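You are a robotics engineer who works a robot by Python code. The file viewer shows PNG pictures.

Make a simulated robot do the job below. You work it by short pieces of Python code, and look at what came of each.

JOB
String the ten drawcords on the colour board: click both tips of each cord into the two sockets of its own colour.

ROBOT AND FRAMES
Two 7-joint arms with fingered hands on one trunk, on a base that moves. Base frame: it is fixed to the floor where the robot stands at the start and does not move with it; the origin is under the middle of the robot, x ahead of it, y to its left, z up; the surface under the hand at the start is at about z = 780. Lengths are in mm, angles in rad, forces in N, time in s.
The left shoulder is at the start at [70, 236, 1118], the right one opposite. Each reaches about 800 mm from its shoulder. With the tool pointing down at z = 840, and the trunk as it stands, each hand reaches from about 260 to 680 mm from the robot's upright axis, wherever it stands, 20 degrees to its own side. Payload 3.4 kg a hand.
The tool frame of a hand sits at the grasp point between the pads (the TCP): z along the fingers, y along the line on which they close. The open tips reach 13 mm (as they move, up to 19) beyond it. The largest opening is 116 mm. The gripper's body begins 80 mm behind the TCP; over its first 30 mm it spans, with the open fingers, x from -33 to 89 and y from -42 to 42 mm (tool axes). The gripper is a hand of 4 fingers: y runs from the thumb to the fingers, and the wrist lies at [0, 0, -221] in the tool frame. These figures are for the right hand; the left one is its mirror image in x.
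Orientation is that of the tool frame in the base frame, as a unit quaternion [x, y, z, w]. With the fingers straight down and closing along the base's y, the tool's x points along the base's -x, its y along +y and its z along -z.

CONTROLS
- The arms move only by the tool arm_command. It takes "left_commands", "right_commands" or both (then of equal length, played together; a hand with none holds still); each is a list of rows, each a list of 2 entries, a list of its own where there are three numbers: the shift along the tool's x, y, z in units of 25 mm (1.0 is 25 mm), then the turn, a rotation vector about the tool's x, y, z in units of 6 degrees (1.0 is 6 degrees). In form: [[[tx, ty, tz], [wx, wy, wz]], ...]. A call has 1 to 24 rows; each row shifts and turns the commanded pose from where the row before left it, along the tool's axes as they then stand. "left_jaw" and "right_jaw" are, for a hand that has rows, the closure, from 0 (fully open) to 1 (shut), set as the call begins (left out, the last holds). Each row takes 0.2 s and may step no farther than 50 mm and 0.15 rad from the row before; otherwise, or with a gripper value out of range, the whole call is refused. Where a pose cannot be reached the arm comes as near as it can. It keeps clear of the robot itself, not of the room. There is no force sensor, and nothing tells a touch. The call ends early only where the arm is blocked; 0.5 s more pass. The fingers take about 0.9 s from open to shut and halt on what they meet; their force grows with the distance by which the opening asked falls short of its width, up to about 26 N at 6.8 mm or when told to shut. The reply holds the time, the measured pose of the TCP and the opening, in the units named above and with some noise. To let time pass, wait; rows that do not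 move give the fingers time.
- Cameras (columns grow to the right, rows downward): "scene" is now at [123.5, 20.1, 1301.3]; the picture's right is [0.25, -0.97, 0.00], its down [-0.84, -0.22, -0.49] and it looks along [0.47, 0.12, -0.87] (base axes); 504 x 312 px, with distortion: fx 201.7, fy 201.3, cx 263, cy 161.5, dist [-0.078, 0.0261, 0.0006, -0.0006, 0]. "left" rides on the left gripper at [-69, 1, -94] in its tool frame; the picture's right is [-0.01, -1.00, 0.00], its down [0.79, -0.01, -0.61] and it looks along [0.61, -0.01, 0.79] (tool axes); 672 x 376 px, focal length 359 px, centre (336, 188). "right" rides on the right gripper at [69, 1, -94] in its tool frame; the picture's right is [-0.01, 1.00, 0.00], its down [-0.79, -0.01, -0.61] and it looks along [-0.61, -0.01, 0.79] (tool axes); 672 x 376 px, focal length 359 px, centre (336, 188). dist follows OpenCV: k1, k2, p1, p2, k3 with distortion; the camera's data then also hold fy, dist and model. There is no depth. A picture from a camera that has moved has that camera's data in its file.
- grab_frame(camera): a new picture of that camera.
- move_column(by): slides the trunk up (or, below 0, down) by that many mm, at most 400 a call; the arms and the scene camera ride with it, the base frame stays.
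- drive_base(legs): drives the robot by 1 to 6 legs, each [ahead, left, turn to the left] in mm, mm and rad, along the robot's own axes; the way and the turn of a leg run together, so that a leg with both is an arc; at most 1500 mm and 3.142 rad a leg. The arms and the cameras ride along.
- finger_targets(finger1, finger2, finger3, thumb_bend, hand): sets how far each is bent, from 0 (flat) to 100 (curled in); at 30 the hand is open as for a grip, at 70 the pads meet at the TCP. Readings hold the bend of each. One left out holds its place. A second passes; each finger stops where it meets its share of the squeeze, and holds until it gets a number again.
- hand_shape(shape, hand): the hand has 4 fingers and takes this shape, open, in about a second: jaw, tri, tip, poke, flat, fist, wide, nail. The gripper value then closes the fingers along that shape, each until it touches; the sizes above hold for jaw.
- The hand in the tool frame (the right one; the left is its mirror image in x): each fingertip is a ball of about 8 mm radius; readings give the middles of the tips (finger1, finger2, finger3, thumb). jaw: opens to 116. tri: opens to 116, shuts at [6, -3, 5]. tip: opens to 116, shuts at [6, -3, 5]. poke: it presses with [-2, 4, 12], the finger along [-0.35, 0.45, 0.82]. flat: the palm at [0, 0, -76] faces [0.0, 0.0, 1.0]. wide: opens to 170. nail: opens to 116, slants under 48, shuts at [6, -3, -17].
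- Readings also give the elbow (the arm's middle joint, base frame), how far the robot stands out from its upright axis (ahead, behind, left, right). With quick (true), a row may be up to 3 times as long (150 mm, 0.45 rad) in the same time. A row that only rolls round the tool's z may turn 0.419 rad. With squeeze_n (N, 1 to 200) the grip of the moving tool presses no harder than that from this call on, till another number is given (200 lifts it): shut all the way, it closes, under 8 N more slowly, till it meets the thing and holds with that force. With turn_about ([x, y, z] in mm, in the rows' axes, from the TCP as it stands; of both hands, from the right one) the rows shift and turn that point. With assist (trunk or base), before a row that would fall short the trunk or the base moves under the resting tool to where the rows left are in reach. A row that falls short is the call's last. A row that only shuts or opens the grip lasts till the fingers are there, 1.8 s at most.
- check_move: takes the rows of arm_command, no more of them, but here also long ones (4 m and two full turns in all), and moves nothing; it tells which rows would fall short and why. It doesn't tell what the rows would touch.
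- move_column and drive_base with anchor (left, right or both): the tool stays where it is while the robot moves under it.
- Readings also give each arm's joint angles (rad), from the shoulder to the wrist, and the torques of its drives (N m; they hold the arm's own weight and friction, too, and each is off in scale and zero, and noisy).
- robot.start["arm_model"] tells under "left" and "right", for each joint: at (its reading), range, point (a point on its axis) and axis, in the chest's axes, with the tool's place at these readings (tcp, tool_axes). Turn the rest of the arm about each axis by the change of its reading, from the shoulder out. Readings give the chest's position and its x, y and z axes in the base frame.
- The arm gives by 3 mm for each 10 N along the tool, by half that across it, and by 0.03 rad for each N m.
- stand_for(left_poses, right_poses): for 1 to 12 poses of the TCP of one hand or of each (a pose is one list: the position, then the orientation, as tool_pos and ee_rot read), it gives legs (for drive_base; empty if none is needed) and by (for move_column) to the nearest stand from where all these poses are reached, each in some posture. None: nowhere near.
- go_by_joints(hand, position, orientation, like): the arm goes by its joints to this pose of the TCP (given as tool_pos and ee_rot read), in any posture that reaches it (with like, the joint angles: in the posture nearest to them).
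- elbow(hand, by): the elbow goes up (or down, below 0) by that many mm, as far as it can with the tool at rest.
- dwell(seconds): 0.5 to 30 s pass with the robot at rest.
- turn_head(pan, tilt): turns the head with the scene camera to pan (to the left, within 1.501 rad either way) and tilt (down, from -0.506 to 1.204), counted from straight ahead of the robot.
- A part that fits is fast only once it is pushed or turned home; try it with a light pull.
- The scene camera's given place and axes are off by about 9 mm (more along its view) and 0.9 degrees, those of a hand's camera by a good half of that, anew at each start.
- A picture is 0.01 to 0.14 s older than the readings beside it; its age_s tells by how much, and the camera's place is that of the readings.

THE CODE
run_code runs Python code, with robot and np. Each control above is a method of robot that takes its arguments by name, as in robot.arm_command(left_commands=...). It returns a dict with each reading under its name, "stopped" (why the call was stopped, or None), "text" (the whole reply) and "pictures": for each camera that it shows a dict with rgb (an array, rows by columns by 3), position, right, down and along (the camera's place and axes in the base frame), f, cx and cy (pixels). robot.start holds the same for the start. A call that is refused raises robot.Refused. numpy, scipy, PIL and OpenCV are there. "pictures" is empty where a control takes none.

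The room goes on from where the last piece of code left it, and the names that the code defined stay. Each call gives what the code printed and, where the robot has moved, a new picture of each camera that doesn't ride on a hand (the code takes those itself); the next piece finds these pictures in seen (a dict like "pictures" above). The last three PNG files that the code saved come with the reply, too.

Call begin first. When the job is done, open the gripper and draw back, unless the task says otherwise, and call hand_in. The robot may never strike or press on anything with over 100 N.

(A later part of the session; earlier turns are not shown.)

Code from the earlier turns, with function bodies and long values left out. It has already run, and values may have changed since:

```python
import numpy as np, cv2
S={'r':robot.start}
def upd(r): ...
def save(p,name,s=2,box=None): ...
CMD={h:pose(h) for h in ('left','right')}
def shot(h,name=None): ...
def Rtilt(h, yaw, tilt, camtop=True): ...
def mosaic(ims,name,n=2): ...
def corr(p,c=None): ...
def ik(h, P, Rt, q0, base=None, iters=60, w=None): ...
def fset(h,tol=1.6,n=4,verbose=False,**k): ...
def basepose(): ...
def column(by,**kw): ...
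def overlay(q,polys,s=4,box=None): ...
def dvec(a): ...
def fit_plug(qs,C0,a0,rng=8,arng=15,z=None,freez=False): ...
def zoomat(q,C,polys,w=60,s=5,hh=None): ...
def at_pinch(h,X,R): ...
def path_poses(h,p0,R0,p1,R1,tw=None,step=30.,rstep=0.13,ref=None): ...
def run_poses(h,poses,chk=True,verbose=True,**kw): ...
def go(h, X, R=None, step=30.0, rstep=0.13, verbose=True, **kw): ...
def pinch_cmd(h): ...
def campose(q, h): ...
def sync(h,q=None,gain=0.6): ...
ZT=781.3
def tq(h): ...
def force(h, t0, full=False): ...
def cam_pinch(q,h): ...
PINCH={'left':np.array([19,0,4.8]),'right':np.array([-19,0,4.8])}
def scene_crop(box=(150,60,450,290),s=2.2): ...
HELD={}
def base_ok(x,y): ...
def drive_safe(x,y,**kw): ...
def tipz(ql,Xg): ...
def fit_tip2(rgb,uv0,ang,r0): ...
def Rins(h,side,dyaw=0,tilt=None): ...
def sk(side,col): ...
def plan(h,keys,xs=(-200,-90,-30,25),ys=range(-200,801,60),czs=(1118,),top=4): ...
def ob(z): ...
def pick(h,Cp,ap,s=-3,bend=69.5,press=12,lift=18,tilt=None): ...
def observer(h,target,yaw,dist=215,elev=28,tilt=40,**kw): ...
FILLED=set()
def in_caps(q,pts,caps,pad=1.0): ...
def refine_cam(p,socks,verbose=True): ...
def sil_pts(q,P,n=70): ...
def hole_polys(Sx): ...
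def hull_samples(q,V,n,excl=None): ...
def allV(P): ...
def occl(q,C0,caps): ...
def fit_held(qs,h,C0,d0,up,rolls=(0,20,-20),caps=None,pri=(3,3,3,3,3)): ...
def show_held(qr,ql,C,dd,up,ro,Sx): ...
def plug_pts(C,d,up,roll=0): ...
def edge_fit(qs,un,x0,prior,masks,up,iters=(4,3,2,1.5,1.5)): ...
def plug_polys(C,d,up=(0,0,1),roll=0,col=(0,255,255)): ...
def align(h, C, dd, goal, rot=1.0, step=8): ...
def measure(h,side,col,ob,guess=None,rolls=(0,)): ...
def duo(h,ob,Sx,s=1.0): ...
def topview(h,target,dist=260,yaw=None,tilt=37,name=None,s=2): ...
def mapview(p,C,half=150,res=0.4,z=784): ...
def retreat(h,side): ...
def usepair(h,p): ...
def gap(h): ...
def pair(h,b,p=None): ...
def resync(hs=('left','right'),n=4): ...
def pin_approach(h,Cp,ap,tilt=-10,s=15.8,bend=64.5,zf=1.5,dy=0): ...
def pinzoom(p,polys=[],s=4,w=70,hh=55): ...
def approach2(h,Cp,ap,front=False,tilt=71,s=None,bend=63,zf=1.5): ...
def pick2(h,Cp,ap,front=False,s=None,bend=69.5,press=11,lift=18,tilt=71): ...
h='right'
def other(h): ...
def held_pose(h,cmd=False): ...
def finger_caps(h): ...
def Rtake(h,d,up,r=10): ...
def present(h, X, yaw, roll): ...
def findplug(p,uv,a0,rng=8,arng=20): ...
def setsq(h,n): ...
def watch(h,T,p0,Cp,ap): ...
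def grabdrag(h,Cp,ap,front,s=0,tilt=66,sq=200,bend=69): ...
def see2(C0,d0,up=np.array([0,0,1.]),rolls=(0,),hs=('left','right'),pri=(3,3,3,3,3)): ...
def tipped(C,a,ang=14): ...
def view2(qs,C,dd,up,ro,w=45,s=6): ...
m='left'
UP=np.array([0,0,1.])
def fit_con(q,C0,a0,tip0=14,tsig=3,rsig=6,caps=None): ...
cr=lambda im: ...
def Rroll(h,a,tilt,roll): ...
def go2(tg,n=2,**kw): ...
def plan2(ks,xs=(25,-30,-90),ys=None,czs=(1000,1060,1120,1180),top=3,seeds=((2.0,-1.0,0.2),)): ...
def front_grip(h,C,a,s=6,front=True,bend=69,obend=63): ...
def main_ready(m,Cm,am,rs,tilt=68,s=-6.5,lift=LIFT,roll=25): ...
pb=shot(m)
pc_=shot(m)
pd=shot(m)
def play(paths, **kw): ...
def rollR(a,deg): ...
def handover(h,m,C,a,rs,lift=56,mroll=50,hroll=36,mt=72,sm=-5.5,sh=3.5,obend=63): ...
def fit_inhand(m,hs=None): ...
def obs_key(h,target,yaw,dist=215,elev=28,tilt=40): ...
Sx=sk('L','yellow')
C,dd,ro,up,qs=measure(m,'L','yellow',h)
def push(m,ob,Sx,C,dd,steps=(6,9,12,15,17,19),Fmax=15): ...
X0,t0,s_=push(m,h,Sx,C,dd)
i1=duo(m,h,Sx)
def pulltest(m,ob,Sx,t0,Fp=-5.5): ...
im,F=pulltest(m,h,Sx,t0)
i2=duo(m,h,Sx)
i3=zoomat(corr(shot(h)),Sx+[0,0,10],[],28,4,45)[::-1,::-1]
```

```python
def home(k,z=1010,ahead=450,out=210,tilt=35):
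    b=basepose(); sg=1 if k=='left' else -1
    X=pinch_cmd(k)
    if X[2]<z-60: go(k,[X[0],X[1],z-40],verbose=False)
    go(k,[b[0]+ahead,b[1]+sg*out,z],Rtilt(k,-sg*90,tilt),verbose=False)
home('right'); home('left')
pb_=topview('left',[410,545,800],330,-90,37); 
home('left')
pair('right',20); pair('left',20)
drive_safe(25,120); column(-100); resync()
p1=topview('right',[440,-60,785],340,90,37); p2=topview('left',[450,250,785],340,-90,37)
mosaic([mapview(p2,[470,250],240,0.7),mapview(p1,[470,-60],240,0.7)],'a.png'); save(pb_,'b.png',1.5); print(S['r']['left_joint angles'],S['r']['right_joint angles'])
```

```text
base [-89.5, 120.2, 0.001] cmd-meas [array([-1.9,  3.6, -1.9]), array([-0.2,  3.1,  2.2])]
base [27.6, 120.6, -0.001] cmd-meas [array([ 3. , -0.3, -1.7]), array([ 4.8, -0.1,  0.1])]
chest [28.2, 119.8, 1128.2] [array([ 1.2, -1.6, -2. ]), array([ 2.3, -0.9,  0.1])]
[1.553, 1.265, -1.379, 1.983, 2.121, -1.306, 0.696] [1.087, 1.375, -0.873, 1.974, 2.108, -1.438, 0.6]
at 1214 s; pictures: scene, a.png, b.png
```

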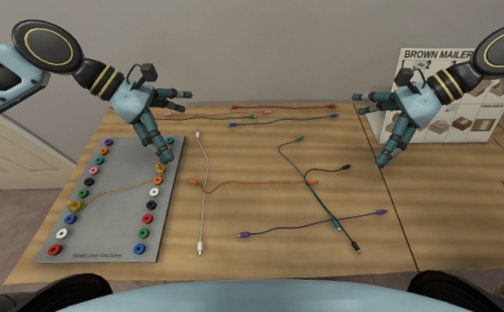

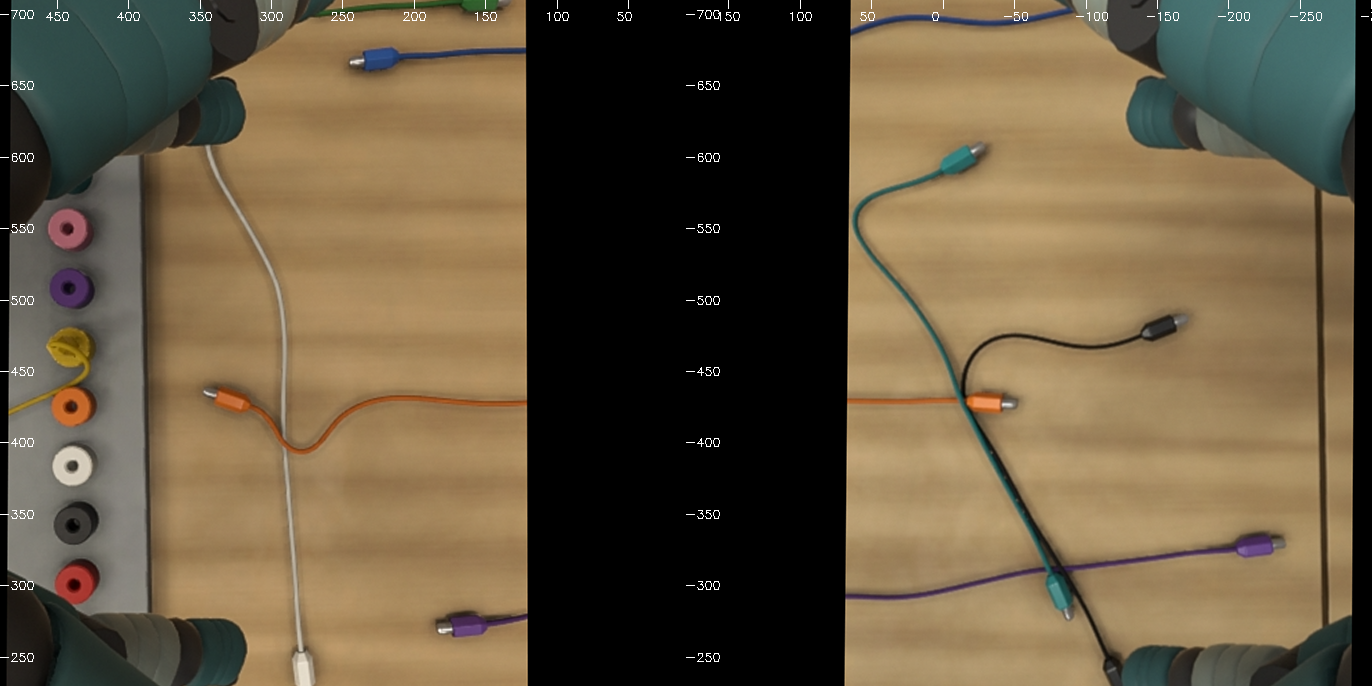

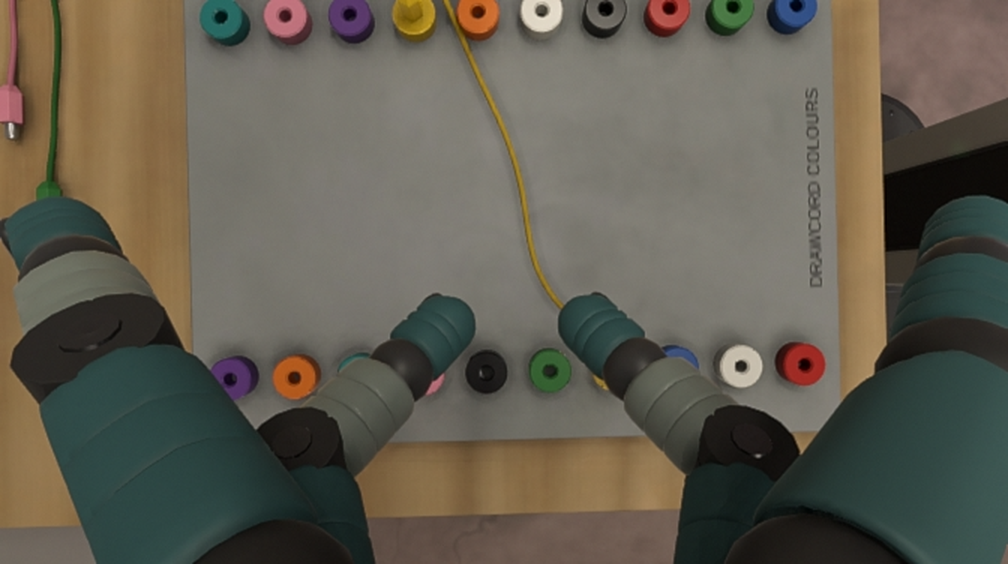

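```python
def vgrab(h,C,a,off=0,tilt=8,s=0,bend=67.5,z=789.3,ob=60):
    R=Rtilt(h,a+off,tilt); f=dvec(np.radians(a+off))
    X=pinch_cmd(h)
    go(h,np.r_[C[:2],0]+f*20+[0,0,max(880,min(X[2],930))],R,verbose=False); pair(h,ob)
    go(h,np.r_[C[:2],0]+f*12+[0,0,825],R,verbose=False)
    p=shot(h); q=corr(p); sync(h,q,0.8); C,a,scv=fit_plug([q],np.r_[C[:2],ZT+6],a,10,20); pc=cam_pinch(q,h)
    R=Rtilt(h,a+off,tilt); d=dvec(np.radians(a)); X=pinch_cmd(h)+(C+s*d-pc)*[1,1,0]; X[2]=800; go(h,X,R,verbose=False); pair(h,63)
    p=shot(h); q=corr(p); C,a,scv=fit_plug([q],C,a,4,6); pc=cam_pinch(q,h); d=dvec(np.radians(a))
    X=X+(C+s*d-pc)*[1,1,0]; X[2]+=z-(pc[2]+800)/2; go(h,X,R,step=5,verbose=False); pair(h,bend)
    print('vgrab',C,round(a,1),round(scv,2),'gap',round(gap(h),1),'z',round(X[2],1)); return X,a,shot(h)
def vmove(h,z,wps,off=0,tilt=8,step=14):
    ps=[]; p0,R0=CMD[h]
    for x,y,a in wps:
        R=Rtilt(h,a+off,tilt); P=at_pinch(h,[x,y,z],R); ps+=path_poses(h,p0,R0,P,R,None,step,0.11); p0,R0=P,R
    run_poses(h,ps,verbose=False); return shot(h)
def vdrop(h,up=45):
    pair(h,61); X=pinch_cmd(h); go(h,X+[0,0,up],verbose=False); return shot(h)
home('left',1020,430,260); h='right'
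X,a,pa=vgrab(h,np.array([598,-12,787.3]),-62)
pb=vmove(h,X[2]+0.5,[(612,-24,-20),(622,0,50),(610,50,100)]); print(gap(h))
pc_=vmove(h,X[2]+0.5,[(535,180,112),(528,212,90)]); print(gap(h))
pd=vdrop(h)
mosaic([x['rgb'] for x in (pa,pb,pc_,pd)],'a.png')
```

```text
vgrab [597.9 -14.  787.3] -59.9 2.98 gap 25.0 z 789.5
CHECK: right hand would fall short: row 2, 3, 4, 5, 6, 7, 8, 9, 10, 11, 12, 13, 14 (row 2: joint 7 at its end (1 is at the shoulder); short by 5.0 mm and 0.157 rad; another posture of the arm reaches the last pose; with assist the robot looks for a place from which the rows are in reach)
Traceback (most recent call last):
  File "code126", line 20, in <module>
    pb=vmove(h,X[2]+0.5,[(612,-24,-20),(622,0,50),(610,50,100)]); print(gap(h))
  File "code126", line 15, in vmove
    run_poses(h,ps,verbose=False); return shot(h)
    ~~~~~~~~~^^^^^^^^^^^^^^^^^^^^
  File "code25", line 34, in run_poses
    if 'every row is in reach' not in c['text']: print('CHECK:',c['text'].split('\n')[0]); raise RuntimeError('unreachable')
                                                                                           ^^^^^^^^^^^^^^^^^^^^^^^^^^^^^^^^^
RuntimeError: unreachable
at 1229 s; pictures: scene
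```

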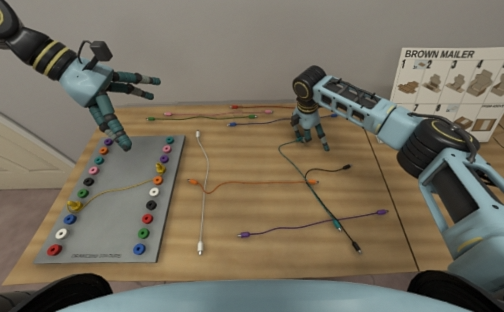

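```python
print(S['r']['right_joint angles'],S['r']['right joints allow a turn about the tool\'s z of'] if 'right joints allow a turn about the tool\'s z of' in S['r'] else [k for k in S['r'] if 'turn' in k])
qv=np.array(S['r']['right_joint angles'])
for aa in (-60,-80,-40):
    q1,ok=ik(h,at_pinch(h,X,Rtilt(h,aa,8)),Rtilt(h,aa,8),qv,iters=30); print(aa,q1,ok)
save(pa,'a.png',1.5)
```

```text
[1.267, 0.38, -1.419, 1.147, 1.161, -1.518, -2.894] []
-60 [ 1.3  0.4 -1.4  1.1  1.2 -1.5 -2.9] True
-80 [ 1.3  0.4 -1.4  1.1  1.2 -1.6 -2.6] True
-40 [ 1.6  0.6 -1.8  1.3  1.3 -1.3 -3. ] False
at 1229 s; pictures: a.png
```

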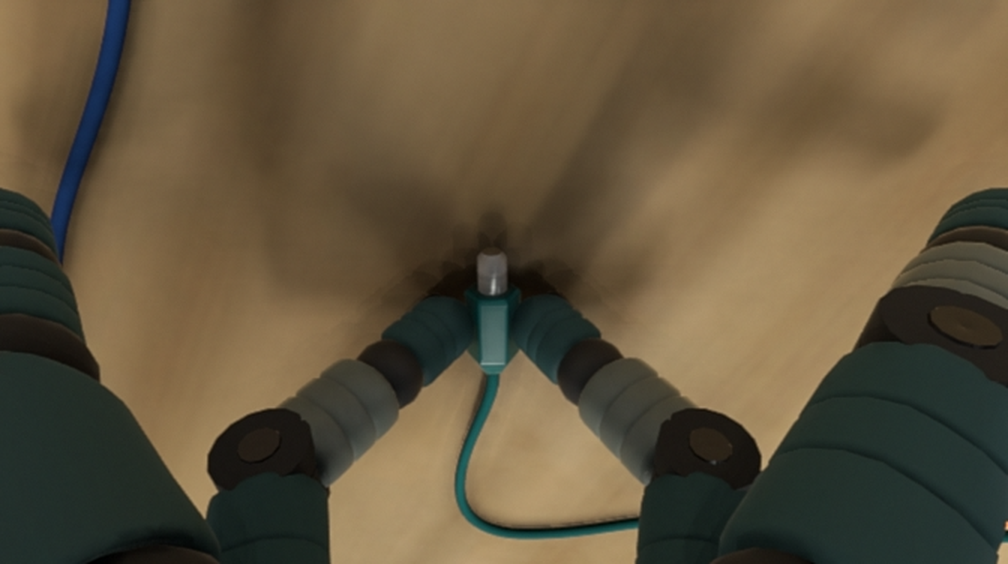

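```python
vdrop(h,80); Ct=np.array([597.9,-14,787.3])
go(h,[590,-14,880],Rtilt(h,200,5))
X,a,pa=vgrab(h,Ct,-60,off=180,tilt=0)
pb=vmove(h,X[2]+0.5,[(610,-24,-20),(618,0,50),(606,50,100)],off=180,tilt=0); print(gap(h))
pc_=vmove(h,X[2]+0.5,[(535,180,112),(528,212,90)],off=180,tilt=0); print(gap(h))
pd=vdrop(h)
mosaic([x['rgb'] for x in (pa,pb,pc_,pd)],'a.png')
```

```text
right pinch at [588.  -12.4 882.1] err [-2.   1.6  2.1] rot [-1.  -0.1 -2.9] q [1.28, 0.41, -1.16, 1.26, 1.26, -1.83, -1.15]
vgrab [595.7 -12.2 787.3] -60.8 3.18 gap 24.6 z 788.5
23.4
24.6
at 1255 s; pictures: scene, a.png
```

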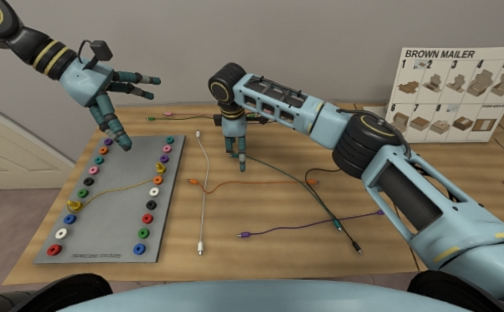

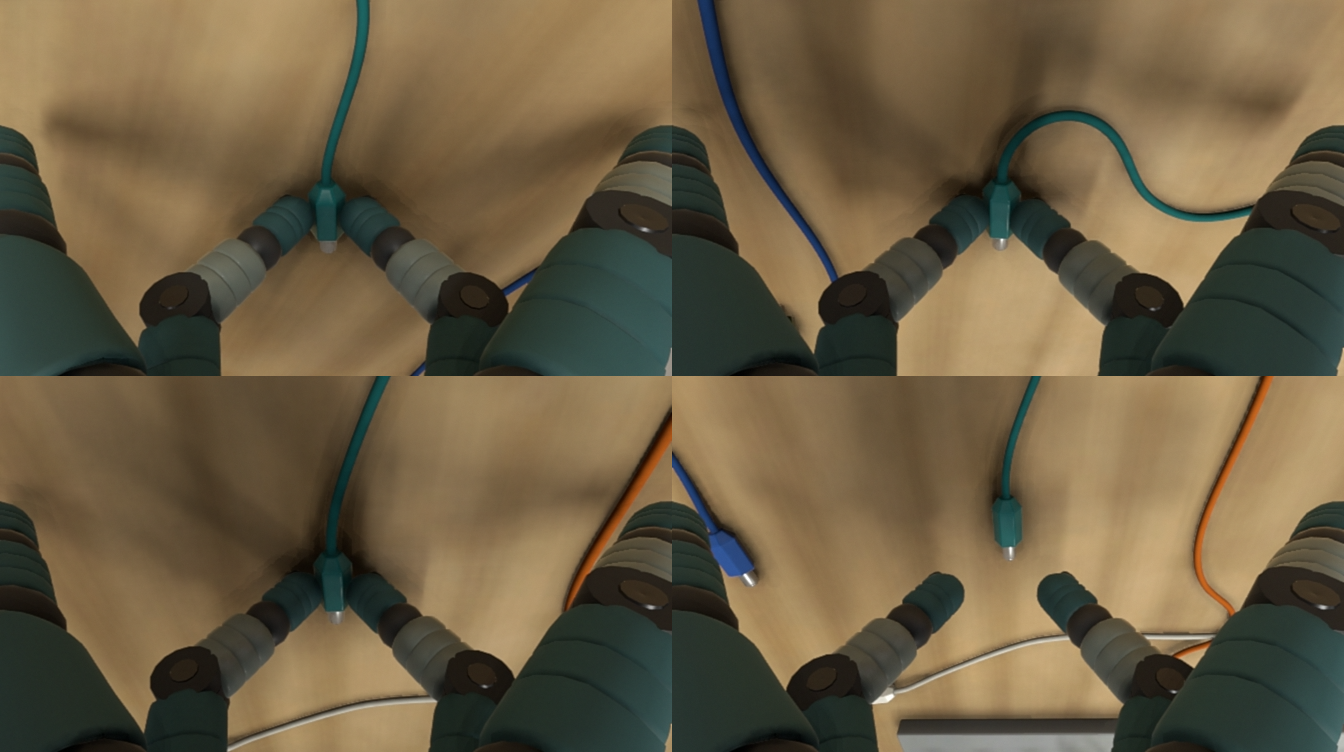

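```python
def ho_keys(h,m,C,a,rs,lift=56,mroll=50,hroll=36,mt=72):
    d=dvec(np.radians(a)); Rg=Rtilt(h,a+180,71)
    return {h:[(C+3*d,Rg),(C+3*d+[0,0,lift],rollR(a,-rs*hroll)@Rg)],m:[(C-5*d+[0,0,lift],Rroll(m,a,mt,rs*mroll))]}
def plan_ho(h,m,C,a,**kw):
    res={}
    for rs in (1,-1):
        print('rs',rs); res[rs]=plan2(ho_keys(h,m,np.array(C,float),a,rs),**{'top':2,**kw})
    return res
def plan_ins(m,side,col,yaws,xs=(25,-90),ys=None,czs=(1120,1230,1330),top=2):
    Sx=sk(side,col); ob=other(m); res={}
    for yaw in yaws:
        print('yaw',yaw); res[yaw]=plan2({m:[(Sx+[0,0,15],Rins(m,side,tilt=70))],ob:[obs_key(ob,Sx+[0,0,10],yaw)]},xs=xs,ys=ys or ((300,360,420,500,600,700) if side=='L' else (240,300,360,420,500,600)),czs=czs,top=top,seeds=((2.0,-1.0,-2.2),(2.0,-1.0,2.2)))
    return res
Ct,at=findplug(pd,(2*336,2*146),90)
go(h,[520,150,900],Rtilt(h,180,5),verbose=False); home('right')
r_=plan_ho('left','right',Ct,at)
r2=plan_ins('right','R','teal',(-55,-75))
```

```text
plug [525.7 210.3 787.3] 92.6 3.49
rs 1
  0.33 base(25,140) cz 1060 {'left': [0.8, 0.8, -1.1, 1.5, 2.4, -0.9, 0.1], 'right': [1.1, 0.3, -1.2, 0.9, 2.4, -1.3, 0.9]}
  0.30 base(25,260) cz 1120 {'left': [0.8, 0.5, -1.2, 1.3, 2.2, -0.8, 0.1], 'right': [1.0, 0.4, -1.1, 0.8, 2.5, -1.5, 0.7]}
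rs -1
  0.45 base(25,260) cz 1120 {'left': [0.8, 0.5, -1.2, 1.3, 2.2, -0.8, 0.1], 'right': [0.6, 0.8, -0.9, 1.7, 2.4, -0.7, -0.9]}
  0.43 base(25,200) cz 1120 {'left': [0.8, 0.6, -1.1, 1.4, 2.3, -0.9, 0.0], 'right': [0.6, 0.7, -1.0, 1.7, 2.3, -0.6, -0.8]}
yaw -55
  0.60 base(25,420) cz 1120 {'right': [1.3, 0.3, -1.5, 1.1, 1.6, -1.2, -2.4], 'left': [1.3, 1.0, -1.4, 2.0, 1.4, -0.9, -1.5]}
  0.41 base(25,360) cz 1120 {'right': [1.4, 0.1, -1.5, 0.9, 1.6, -1.2, -2.4], 'left': [1.2, 1.1, -1.3, 2.0, 1.5, -0.9, -1.7]}
yaw -75
  0.60 base(25,420) cz 1120 {'right': [1.3, 0.3, -1.5, 1.1, 1.6, -1.2, -2.4], 'left': [1.2, 0.9, -1.3, 1.6, 1.8, -1.0, -2.2]}
  0.41 base(25,360) cz 1120 {'right': [1.4, 0.1, -1.5, 0.9, 1.6, -1.2, -2.4], 'left': [1.2, 1.0, -1.2, 1.6, 1.9, -1.1, -2.4]}
at 1263 s; pictures: scene
```

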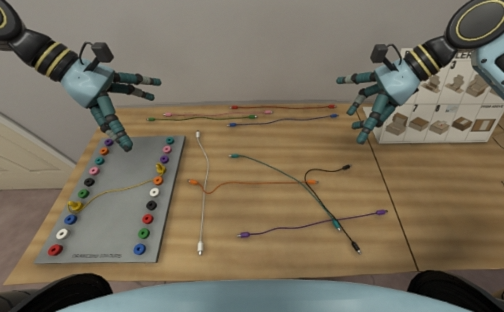

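```python
def setcz(cz,**kw):
    by=cz-S['r']['chest position'][2]
    if abs(by)>20: column(float(by),**kw)
def prep_ho(h,m,C,a):
    for k in (h,m):
        if max(abs(S['r'][k+'_bend'][0]-2),abs(S['r'][k+'_bend'][3]-2))>6: fset(k,finger1=2,thumb_bend=2,n=2)
        pair(k,60)
    d=dvec(np.radians(a)); C=np.r_[C[:2],ZT+6]
    go(m,C-110*d+[0,0,130],Rtilt(m,a,60),verbose=False)
    go(h,C+30*d+[0,0,110],Rtilt(h,a+180,60),verbose=False); go(h,C+12*d+[0,0,45],Rtilt(h,a+180,68),verbose=False)
    p=shot(h); q=corr(p); sync(h,q,0.8); C,a,scv=fit_plug([q],C,a,12,15); print('prep',C,round(a,1),round(scv,2))
    return C,a,overlay(q,plug_polys(C,dvec(np.radians(a))),1)
drive_safe(25,240); resync()
h,m='left','right'
C,a,im=prep_ho(h,m,Ct,at); save(im,'b.png',1.3)
ims=handover(h,m,C,a,-1); mosaic(ims,'a.png',3)
```

```text
base [23.1, 241.7, 0.006] cmd-meas [array([-3.5,  1.2, -1.8]), array([0.1, 3.7, 2.6])]
prep [526.1 210.9 787.3] 92.3 3.31
touch at 785.9 F 3.2 plug [526.8 210.  787.3] 92.1 s 3.6 lat -1.0 dz -0.6 score 3.21
zt 787.0 z 783.4 F 12.6 gap 25.3
s helper 3.6 ph [528.8 215.  786.1] cmd-read m [ 0.8  0.1 -1.1] h [-1.1 -0.7  0.9]
gaps 23.8 24.2
at 1298 s; pictures: scene, b.png, a.png
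```

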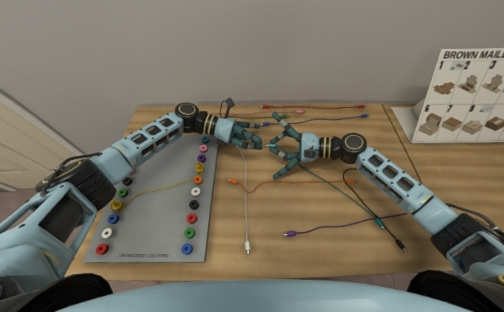

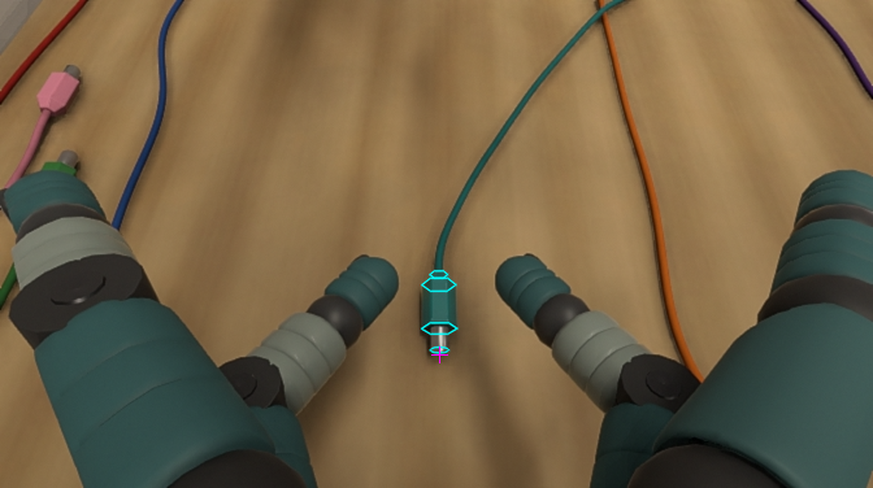

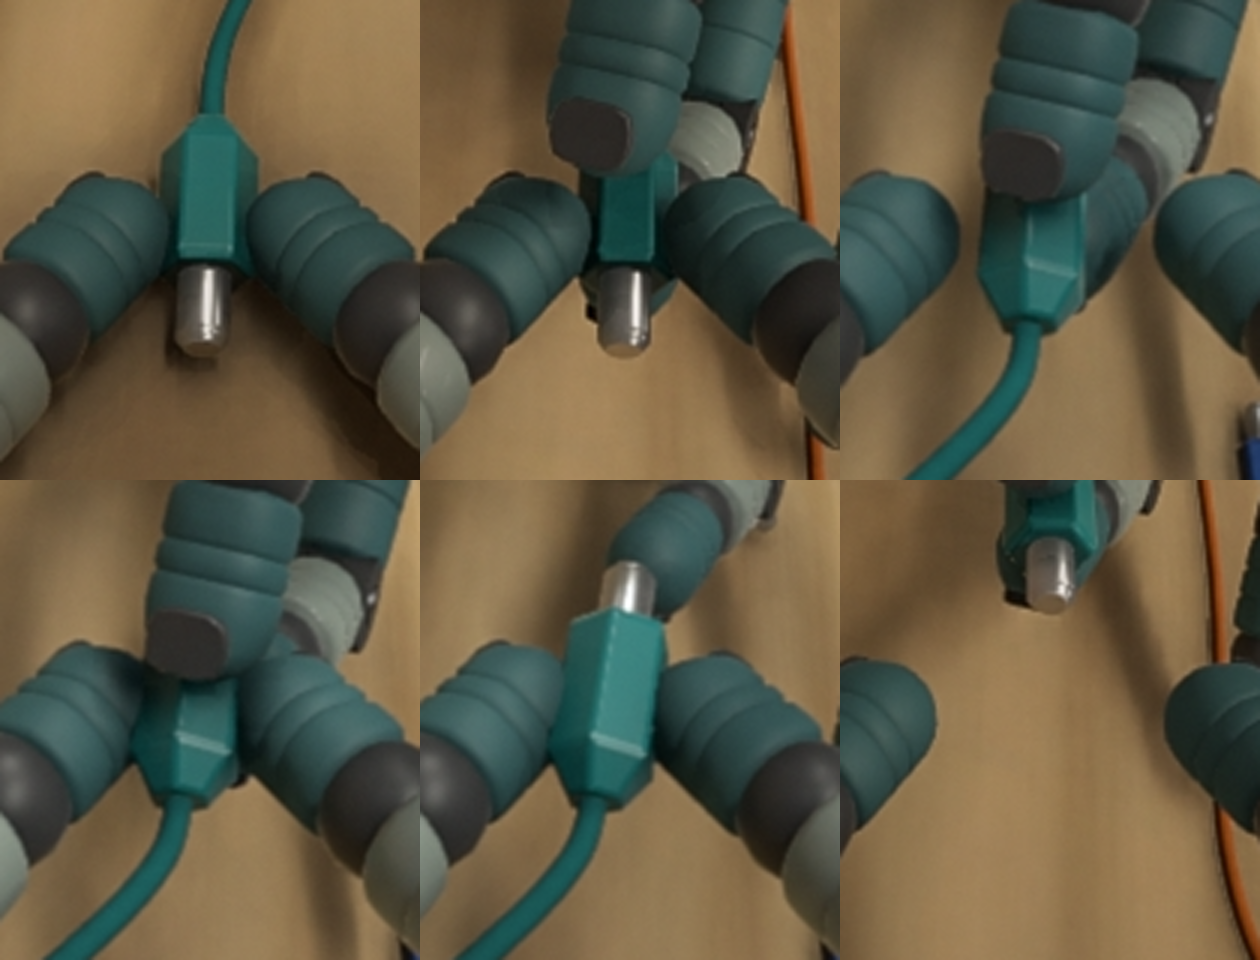

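```python
ims=[]
for i in range(2):
    upd(robot.dwell(seconds=3)); ims.append(pinzoom(shot(m),[],5,50,60)); print(gap(m),S['r'][m+'_fingertips'][1:3])
ims.append(fit_inhand(m)); mosaic(ims,'a.png',3)
```

```text
24.2 [[-18.4, 9.2, 3.5], [-19.4, -15.0, 7.3]]
24.2 [[-18.4, 9.2, 3.5], [-19.4, -15.0, 7.3]]
in hand: s -7.7 off [ 6.1  3.1 -2.6] rel tilt 21.6 yaw 3.6 roll 22 3.24
at 1304 s; pictures: scene, a.png
```

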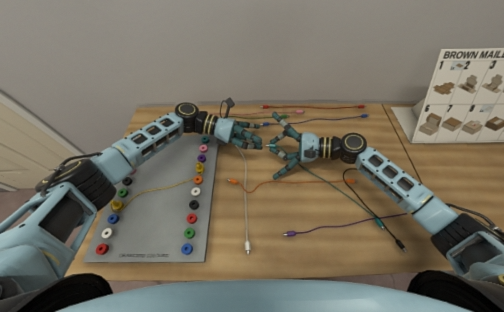

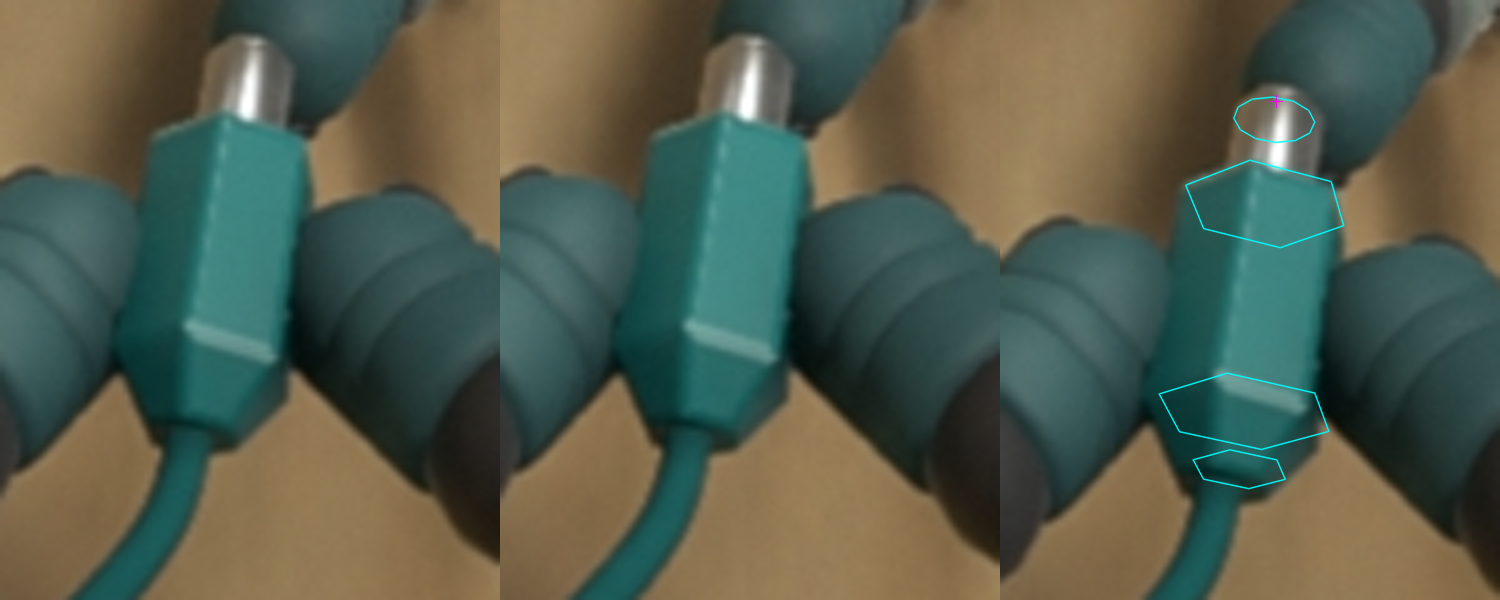

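```python
HELD[m].update(Ct=PINCH[m]+np.array([-1.5,-2.5,5.]),dt=np.array([0.33,0.14,0.93]),ro=30)
print(Rtilt(m,90,72).T@dvec(np.radians(90)))
go(h,pinch_cmd(h)+[0,40,70],Rtilt(h,-90,55),verbose=False); home(h)
go(m,[490,150,930],Rtilt(m,90,65),verbose=False)
go(m,[400,20,1070],verbose=False); go(m,[335,-65,1150],Rtilt(m,80,65),step=20)
i1=scene_crop((150,0,450,290),1.6)
go(m,[335,-65,1210],step=8,verbose=False); upd(robot.dwell(seconds=1)); i2=scene_crop((150,0,450,290),1.6); print(gap(m))
mosaic([i1,i2],'a.png')
```

```text
[0.3 0.  1. ]
right pinch at [ 334.1  -63.5 1151.7] err [-0.9  1.6  1.7] rot [-2.1 -3.5 -4.1] q [1.41, 1.98, -1.0, 2.0, 2.88, -1.49, 0.43]
23.4
at 1319 s; pictures: scene, a.png
```

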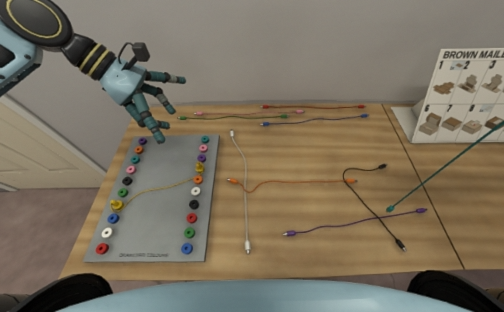

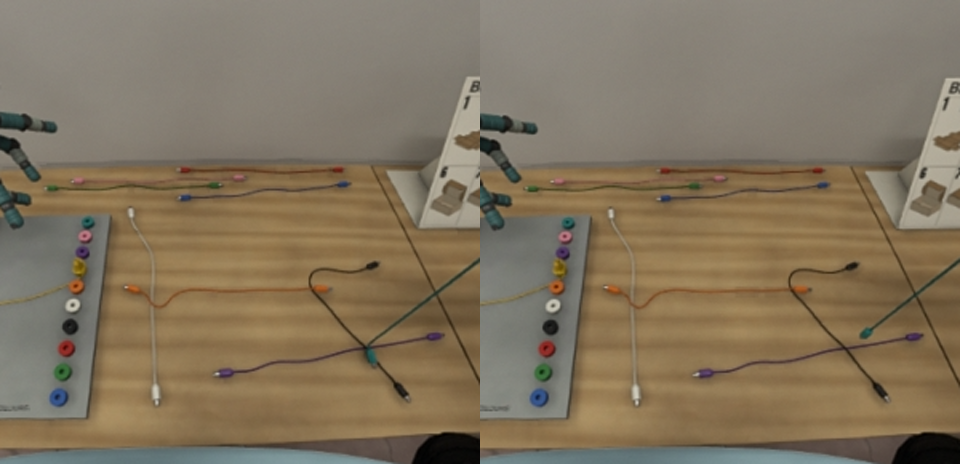

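```python
go(m,[510,30,1205],Rtilt(m,90,60),step=11); go(m,[510,34,1172],step=8,verbose=False); go(m,[515,70,1140],step=12,verbose=False)
go(m,[535,160,1010],Rtilt(m,90,20),verbose=False)
Ri=Rins(m,'R',tilt=70); go(m,[540,160,980],Ri)
i1=scene_crop((150,0,450,290),1.6)
drive_safe(25,418); resync()
Sx=sk('R','teal'); go(m,Sx+[0,-25,80],Ri,verbose=False); go(m,Sx+[0,0,50],Ri)
def place_obs(ob,Sx,yaw,dist=215):
    fset(ob,finger2=15,finger3=15,n=2); Xo,Ro=obs_key(ob,Sx+[0,0,10],yaw,dist); f=dvec(np.radians(yaw))
    go(ob,Xo-90*f+[0,0,90],Rtilt(ob,yaw,25),verbose=False); go(ob,Xo-90*f+[0,0,80],Ro,verbose=False); go(ob,Xo,Ro,verbose=False)
place_obs(h,Sx,-60)
C,dd,ro,up,qs=measure(m,'R','teal',h)
mosaic([show_held(qs[0],qs[1],C,dd,up,ro,Sx)],'a.png',1); mosaic([qs[0]['rgb'][::-1,::-1],qs[1]['rgb'][::-1,::-1]],'b.png')
```

```text
right pinch at [ 511.    31.6 1205.1] err [1.  1.6 0.1] rot [-0.3 -0.1 -8.2] q [1.59, 0.96, -0.9, 1.34, 2.37, -1.66, 0.73]
right pinch at [539.2 161.8 981.7] err [-0.8  1.8  1.8] rot [-5.1  2.3  0.3] q [1.43, 0.65, -1.2, 1.55, 1.68, -1.59, -2.26]
base [25.4, 419.9, -0.002] cmd-meas [array([-0.5, -0.2, -0.9]), array([ 1.3, -0.1, -2. ])]
right pinch at [585.8 435.1 854.4] err [ 2.6 -0.1 -0.9] rot [ 0.5  0.6 -5.8] q [1.28, 0.26, -1.31, 1.13, 1.49, -1.35, -2.36]
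C-pinch [ 0.   0.6 -2.5] dir [-7.2 -3.8] roll 30 tip-hole [ 3.5 -0.5 25.7] 2.72 gap 23.4
at 1355 s; pictures: scene, a.png, b.png
```

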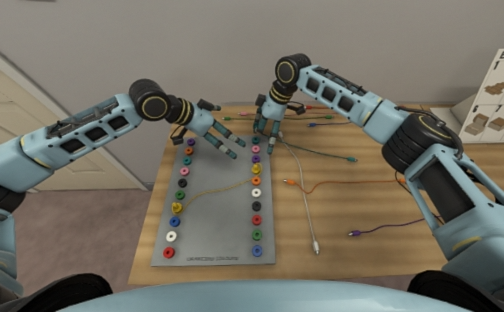

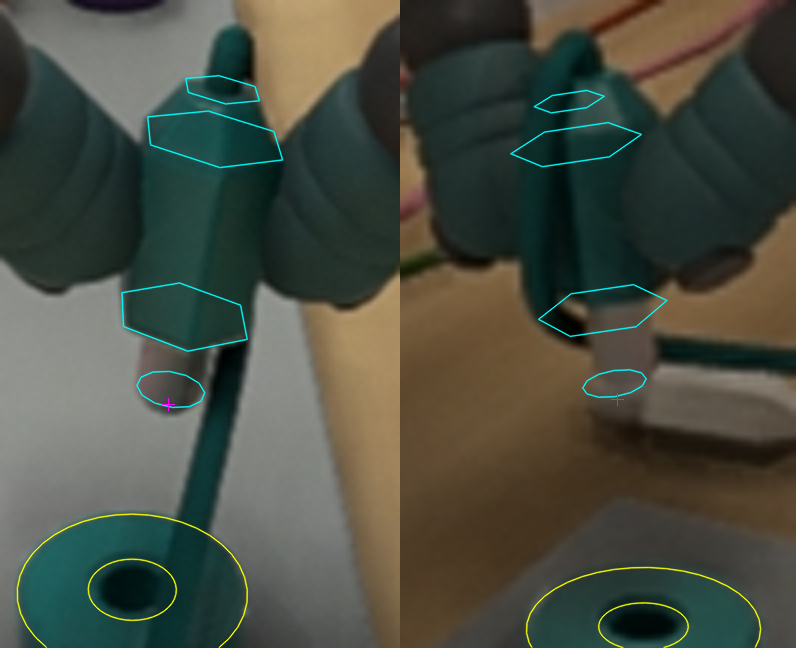

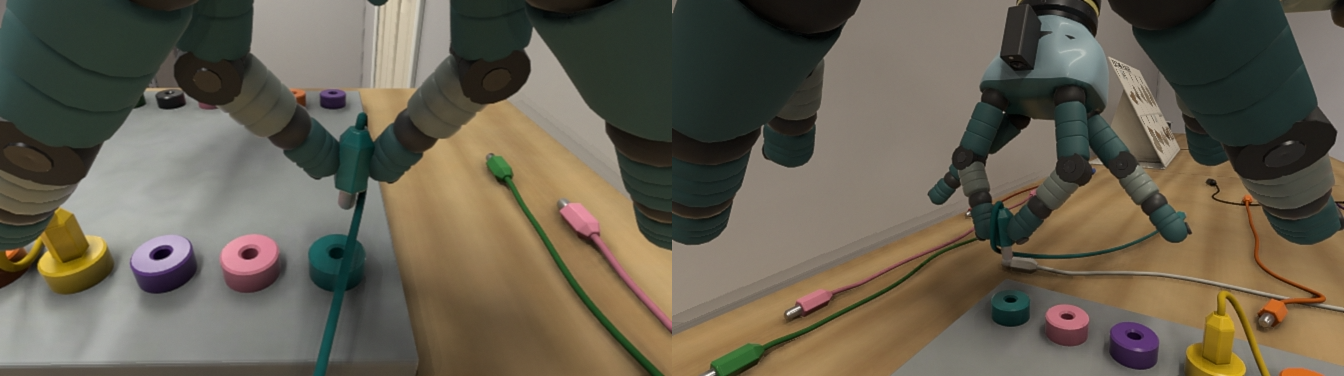

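```python
go(m,Sx+[24,38,46],step=15,verbose=False); go(m,Sx+[22,5,42],step=12,verbose=False); go(m,Sx+[0,0,40],step=12,verbose=False)
C,dd,ro,up,qs=measure(m,'R','teal',h)
mosaic([show_held(qs[0],qs[1],C,dd,up,ro,Sx)],'a.png',1); mosaic([qs[0]['rgb'][::-1,::-1],qs[1]['rgb'][::-1,::-1]],'b.png')
```

```text
C-pinch [ 0.1 -1.1 -1.5] dir [-8.  -1.1] roll 31 tip-hole [ 2.9 -2.5 18.3] 3.31 gap 23.4
at 1359 s; pictures: scene, a.png, b.png
```

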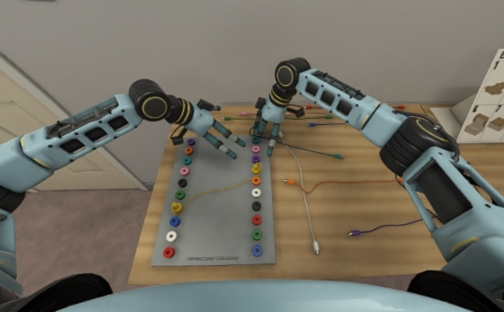

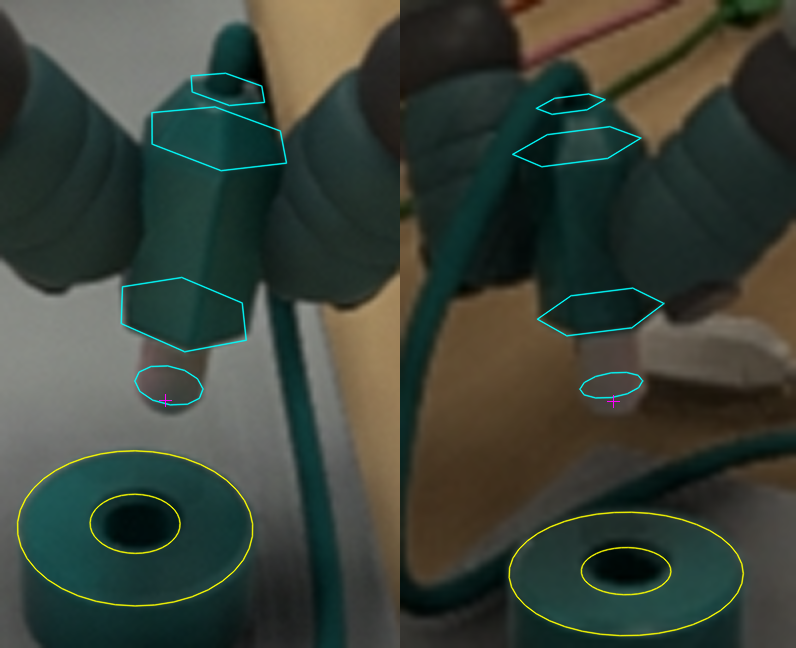

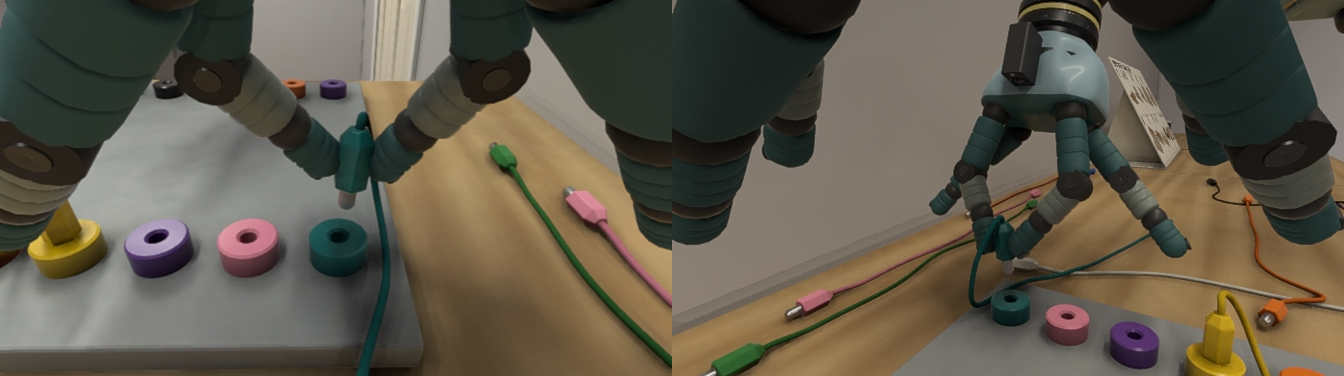

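```python
def line_up(m,side,col,ob,C,dd,n=2):
    Sx=sk(side,col); ims=[]
    for z,rot in ((9,0.85),(2.5,0.6))[-n:]:
        align(m,C,dd,Sx+[0,0,z],rot=rot); C,dd,ro,up,qs=measure(m,side,col,ob); ims.append(show_held(qs[0],qs[1],C,dd,up,ro,Sx))
    return C,dd,ims
C,dd,ims=line_up(m,'R','teal',h,C,dd); mosaic(ims,'a.png')
```

```text
C-pinch [ 0.3 -0.8 -1.6] dir [-1.4 -1.1] roll 32 tip-hole [ 0.4 -0.8  9.6] 3.1 gap 23.4
C-pinch [ 0.2 -1.3 -1.4] dir [-0.3 -0.9] roll 34 tip-hole [-0.7  0.4  1.6] 3.0 gap 23.4
at 1360 s; pictures: scene, a.png
```

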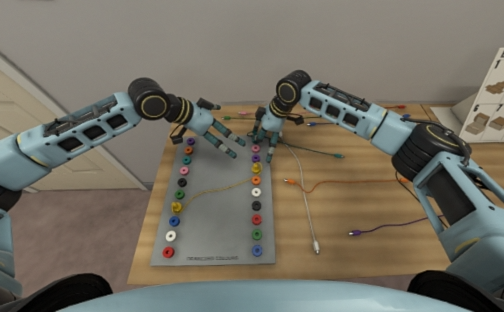

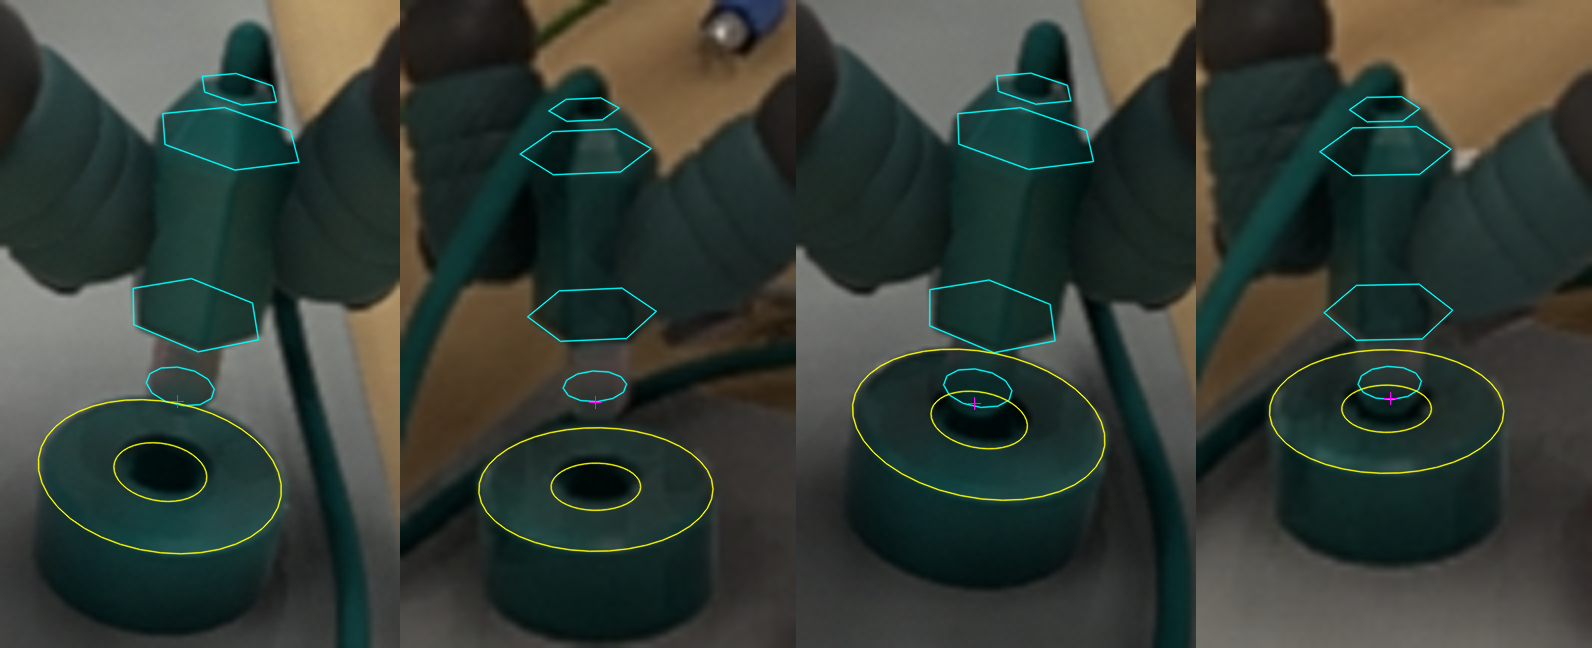

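```python
X0,t0,s_=push(m,h,Sx,C,dd,steps=(6,10,13,15,17))
i1=duo(m,h,Sx); mosaic([cv2.resize(i1,None,fx=2,fy=2,interpolation=cv2.INTER_CUBIC)],'a.png',1)
```

```text
[(6, [-0.4, -0.4, 3.6]), (10, [-0.3, 0.0, 5.4]), (13, [-1.3, -0.6, 10.1]), (15, [1.3, -0.4, 7.7]), (17, [-1.4, -2.2, 11.3])] gap 19.4
at 1364 s; pictures: scene, a.png
```

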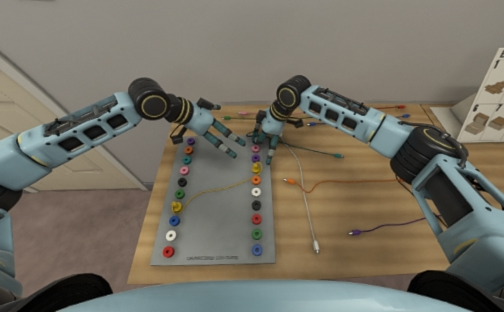

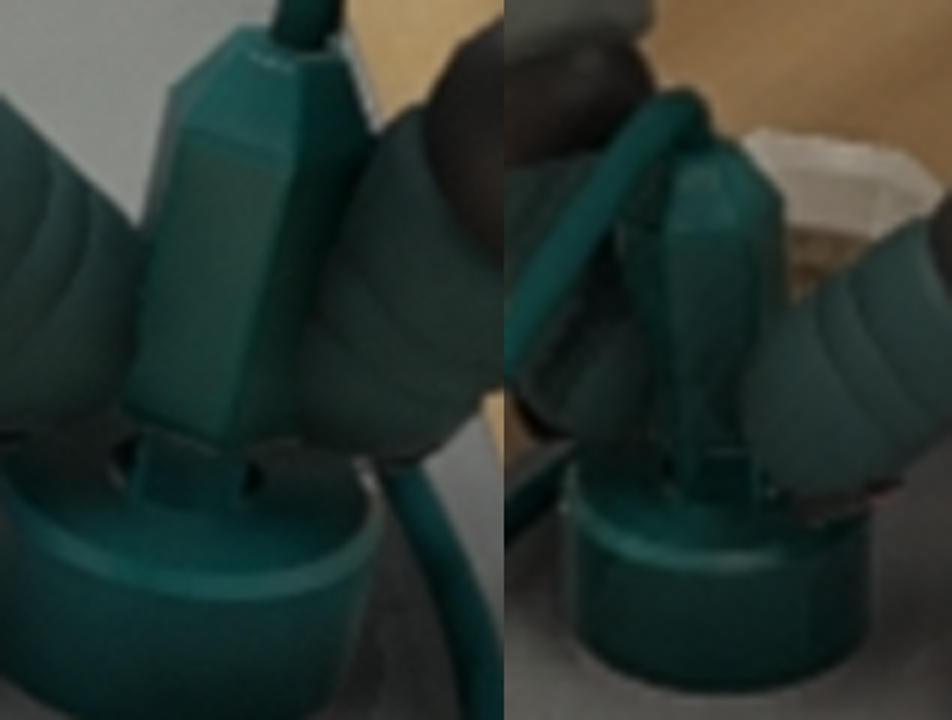

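```python
go(m,pinch_cmd(m)+[0,0,2.5],verbose=False); print(force(m,t0,True),gap(m),S['r'][m+'_fingertips'][1:3])
near=[('R',7),('R',8)]
qs=[refine_cam(shot(m),near,False),refine_cam(shot(h),near,False)]
tp,tR=campose(qs[0],m); up=tR[:,0]*(1 if m=='right' else -1); up=up-UP*up[2]; up/=np.linalg.norm(up)
C,dd,ro,scv=fit_held(qs,m,Sx+[0,0,14.5],-UP,up,(30,15,45)); pc=tp+tR@(np.array(S['r'][m+'_fingertips'])[1:3].mean(0))
print('C-S',C-Sx,'dir',np.degrees(dd[:2]),ro,scv,'pinch-S',pc-Sx)
gm=lambda im:(255*(im/255.)**0.6).astype(np.uint8)
mosaic([gm(show_held(qs[0],qs[1],C,dd,up,ro,Sx))],'a.png',1)
```

```text
[-2.  -1.8  6.8] 20.5 [[-19.8, 6.2, 4.1], [-18.7, -14.3, 7.4]]
C-S [ 0.6  0.3 14.8] dir [-3.9 -2.9] 30.15609527564351 2.7934503329387868 pinch-S [-0.4  2.5 12. ]
at 1365 s; pictures: scene, a.png
```

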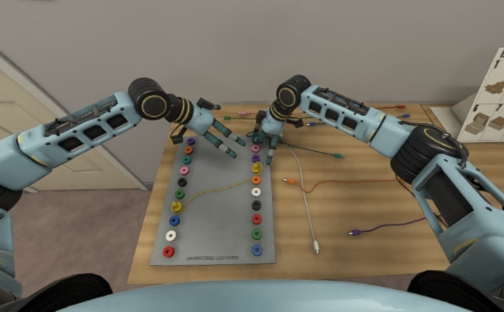

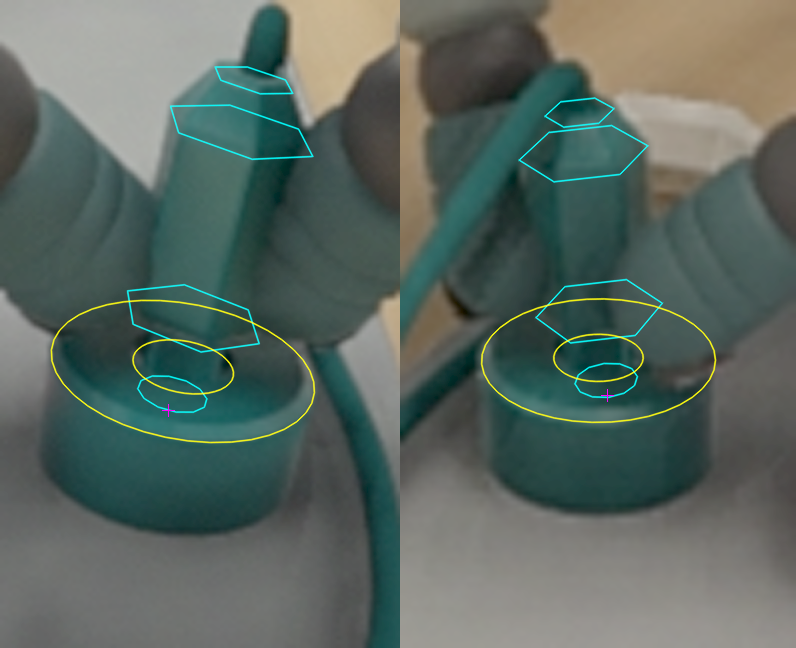

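```python
def meas_seat(m,ob,Sx,near,z0):
    qs=[refine_cam(shot(m),near,False),refine_cam(shot(ob),near,False)]
    tp,tR=campose(qs[0],m); up=tR[:,0]*(1 if m=='right' else -1); up=up-UP*up[2]; up/=np.linalg.norm(up)
    C,dd,ro,scv=fit_held(qs,m,Sx+[0,0,z0],-UP,up,(30,)); pc=tp+tR@(np.array(S['r'][m+'_fingertips'])[1:3].mean(0))
    print('C-S',C-Sx,'dir',np.degrees(dd[:2]),round(ro),round(scv,2),'pinch-S',pc-Sx,'gap',round(gap(m),1))
    return C,dd,pc,gm(show_held(qs[0],qs[1],C,dd,up,ro,Sx))
ims=[]
for i in range(3):
    go(m,pinch_cmd(m)+[0,0,1.6],verbose=False); print(force(m,t0,True)); ims.append(gm(duo(m,h,Sx)))
C,dd,pc,im=meas_seat(m,h,Sx,near,15.5)
mosaic(ims,'a.png',3)
```

```text
[0.2 0.1 2.6]
[-0.5  0.  -1.5]
[-0.   1.5 -3.7]
C-S [ 1.3  0.4 14.6] dir [-4.6 -2.4] 30 2.63 pinch-S [-0.2  1.7 12.8] gap 20.0
at 1366 s; pictures: scene, a.png
```

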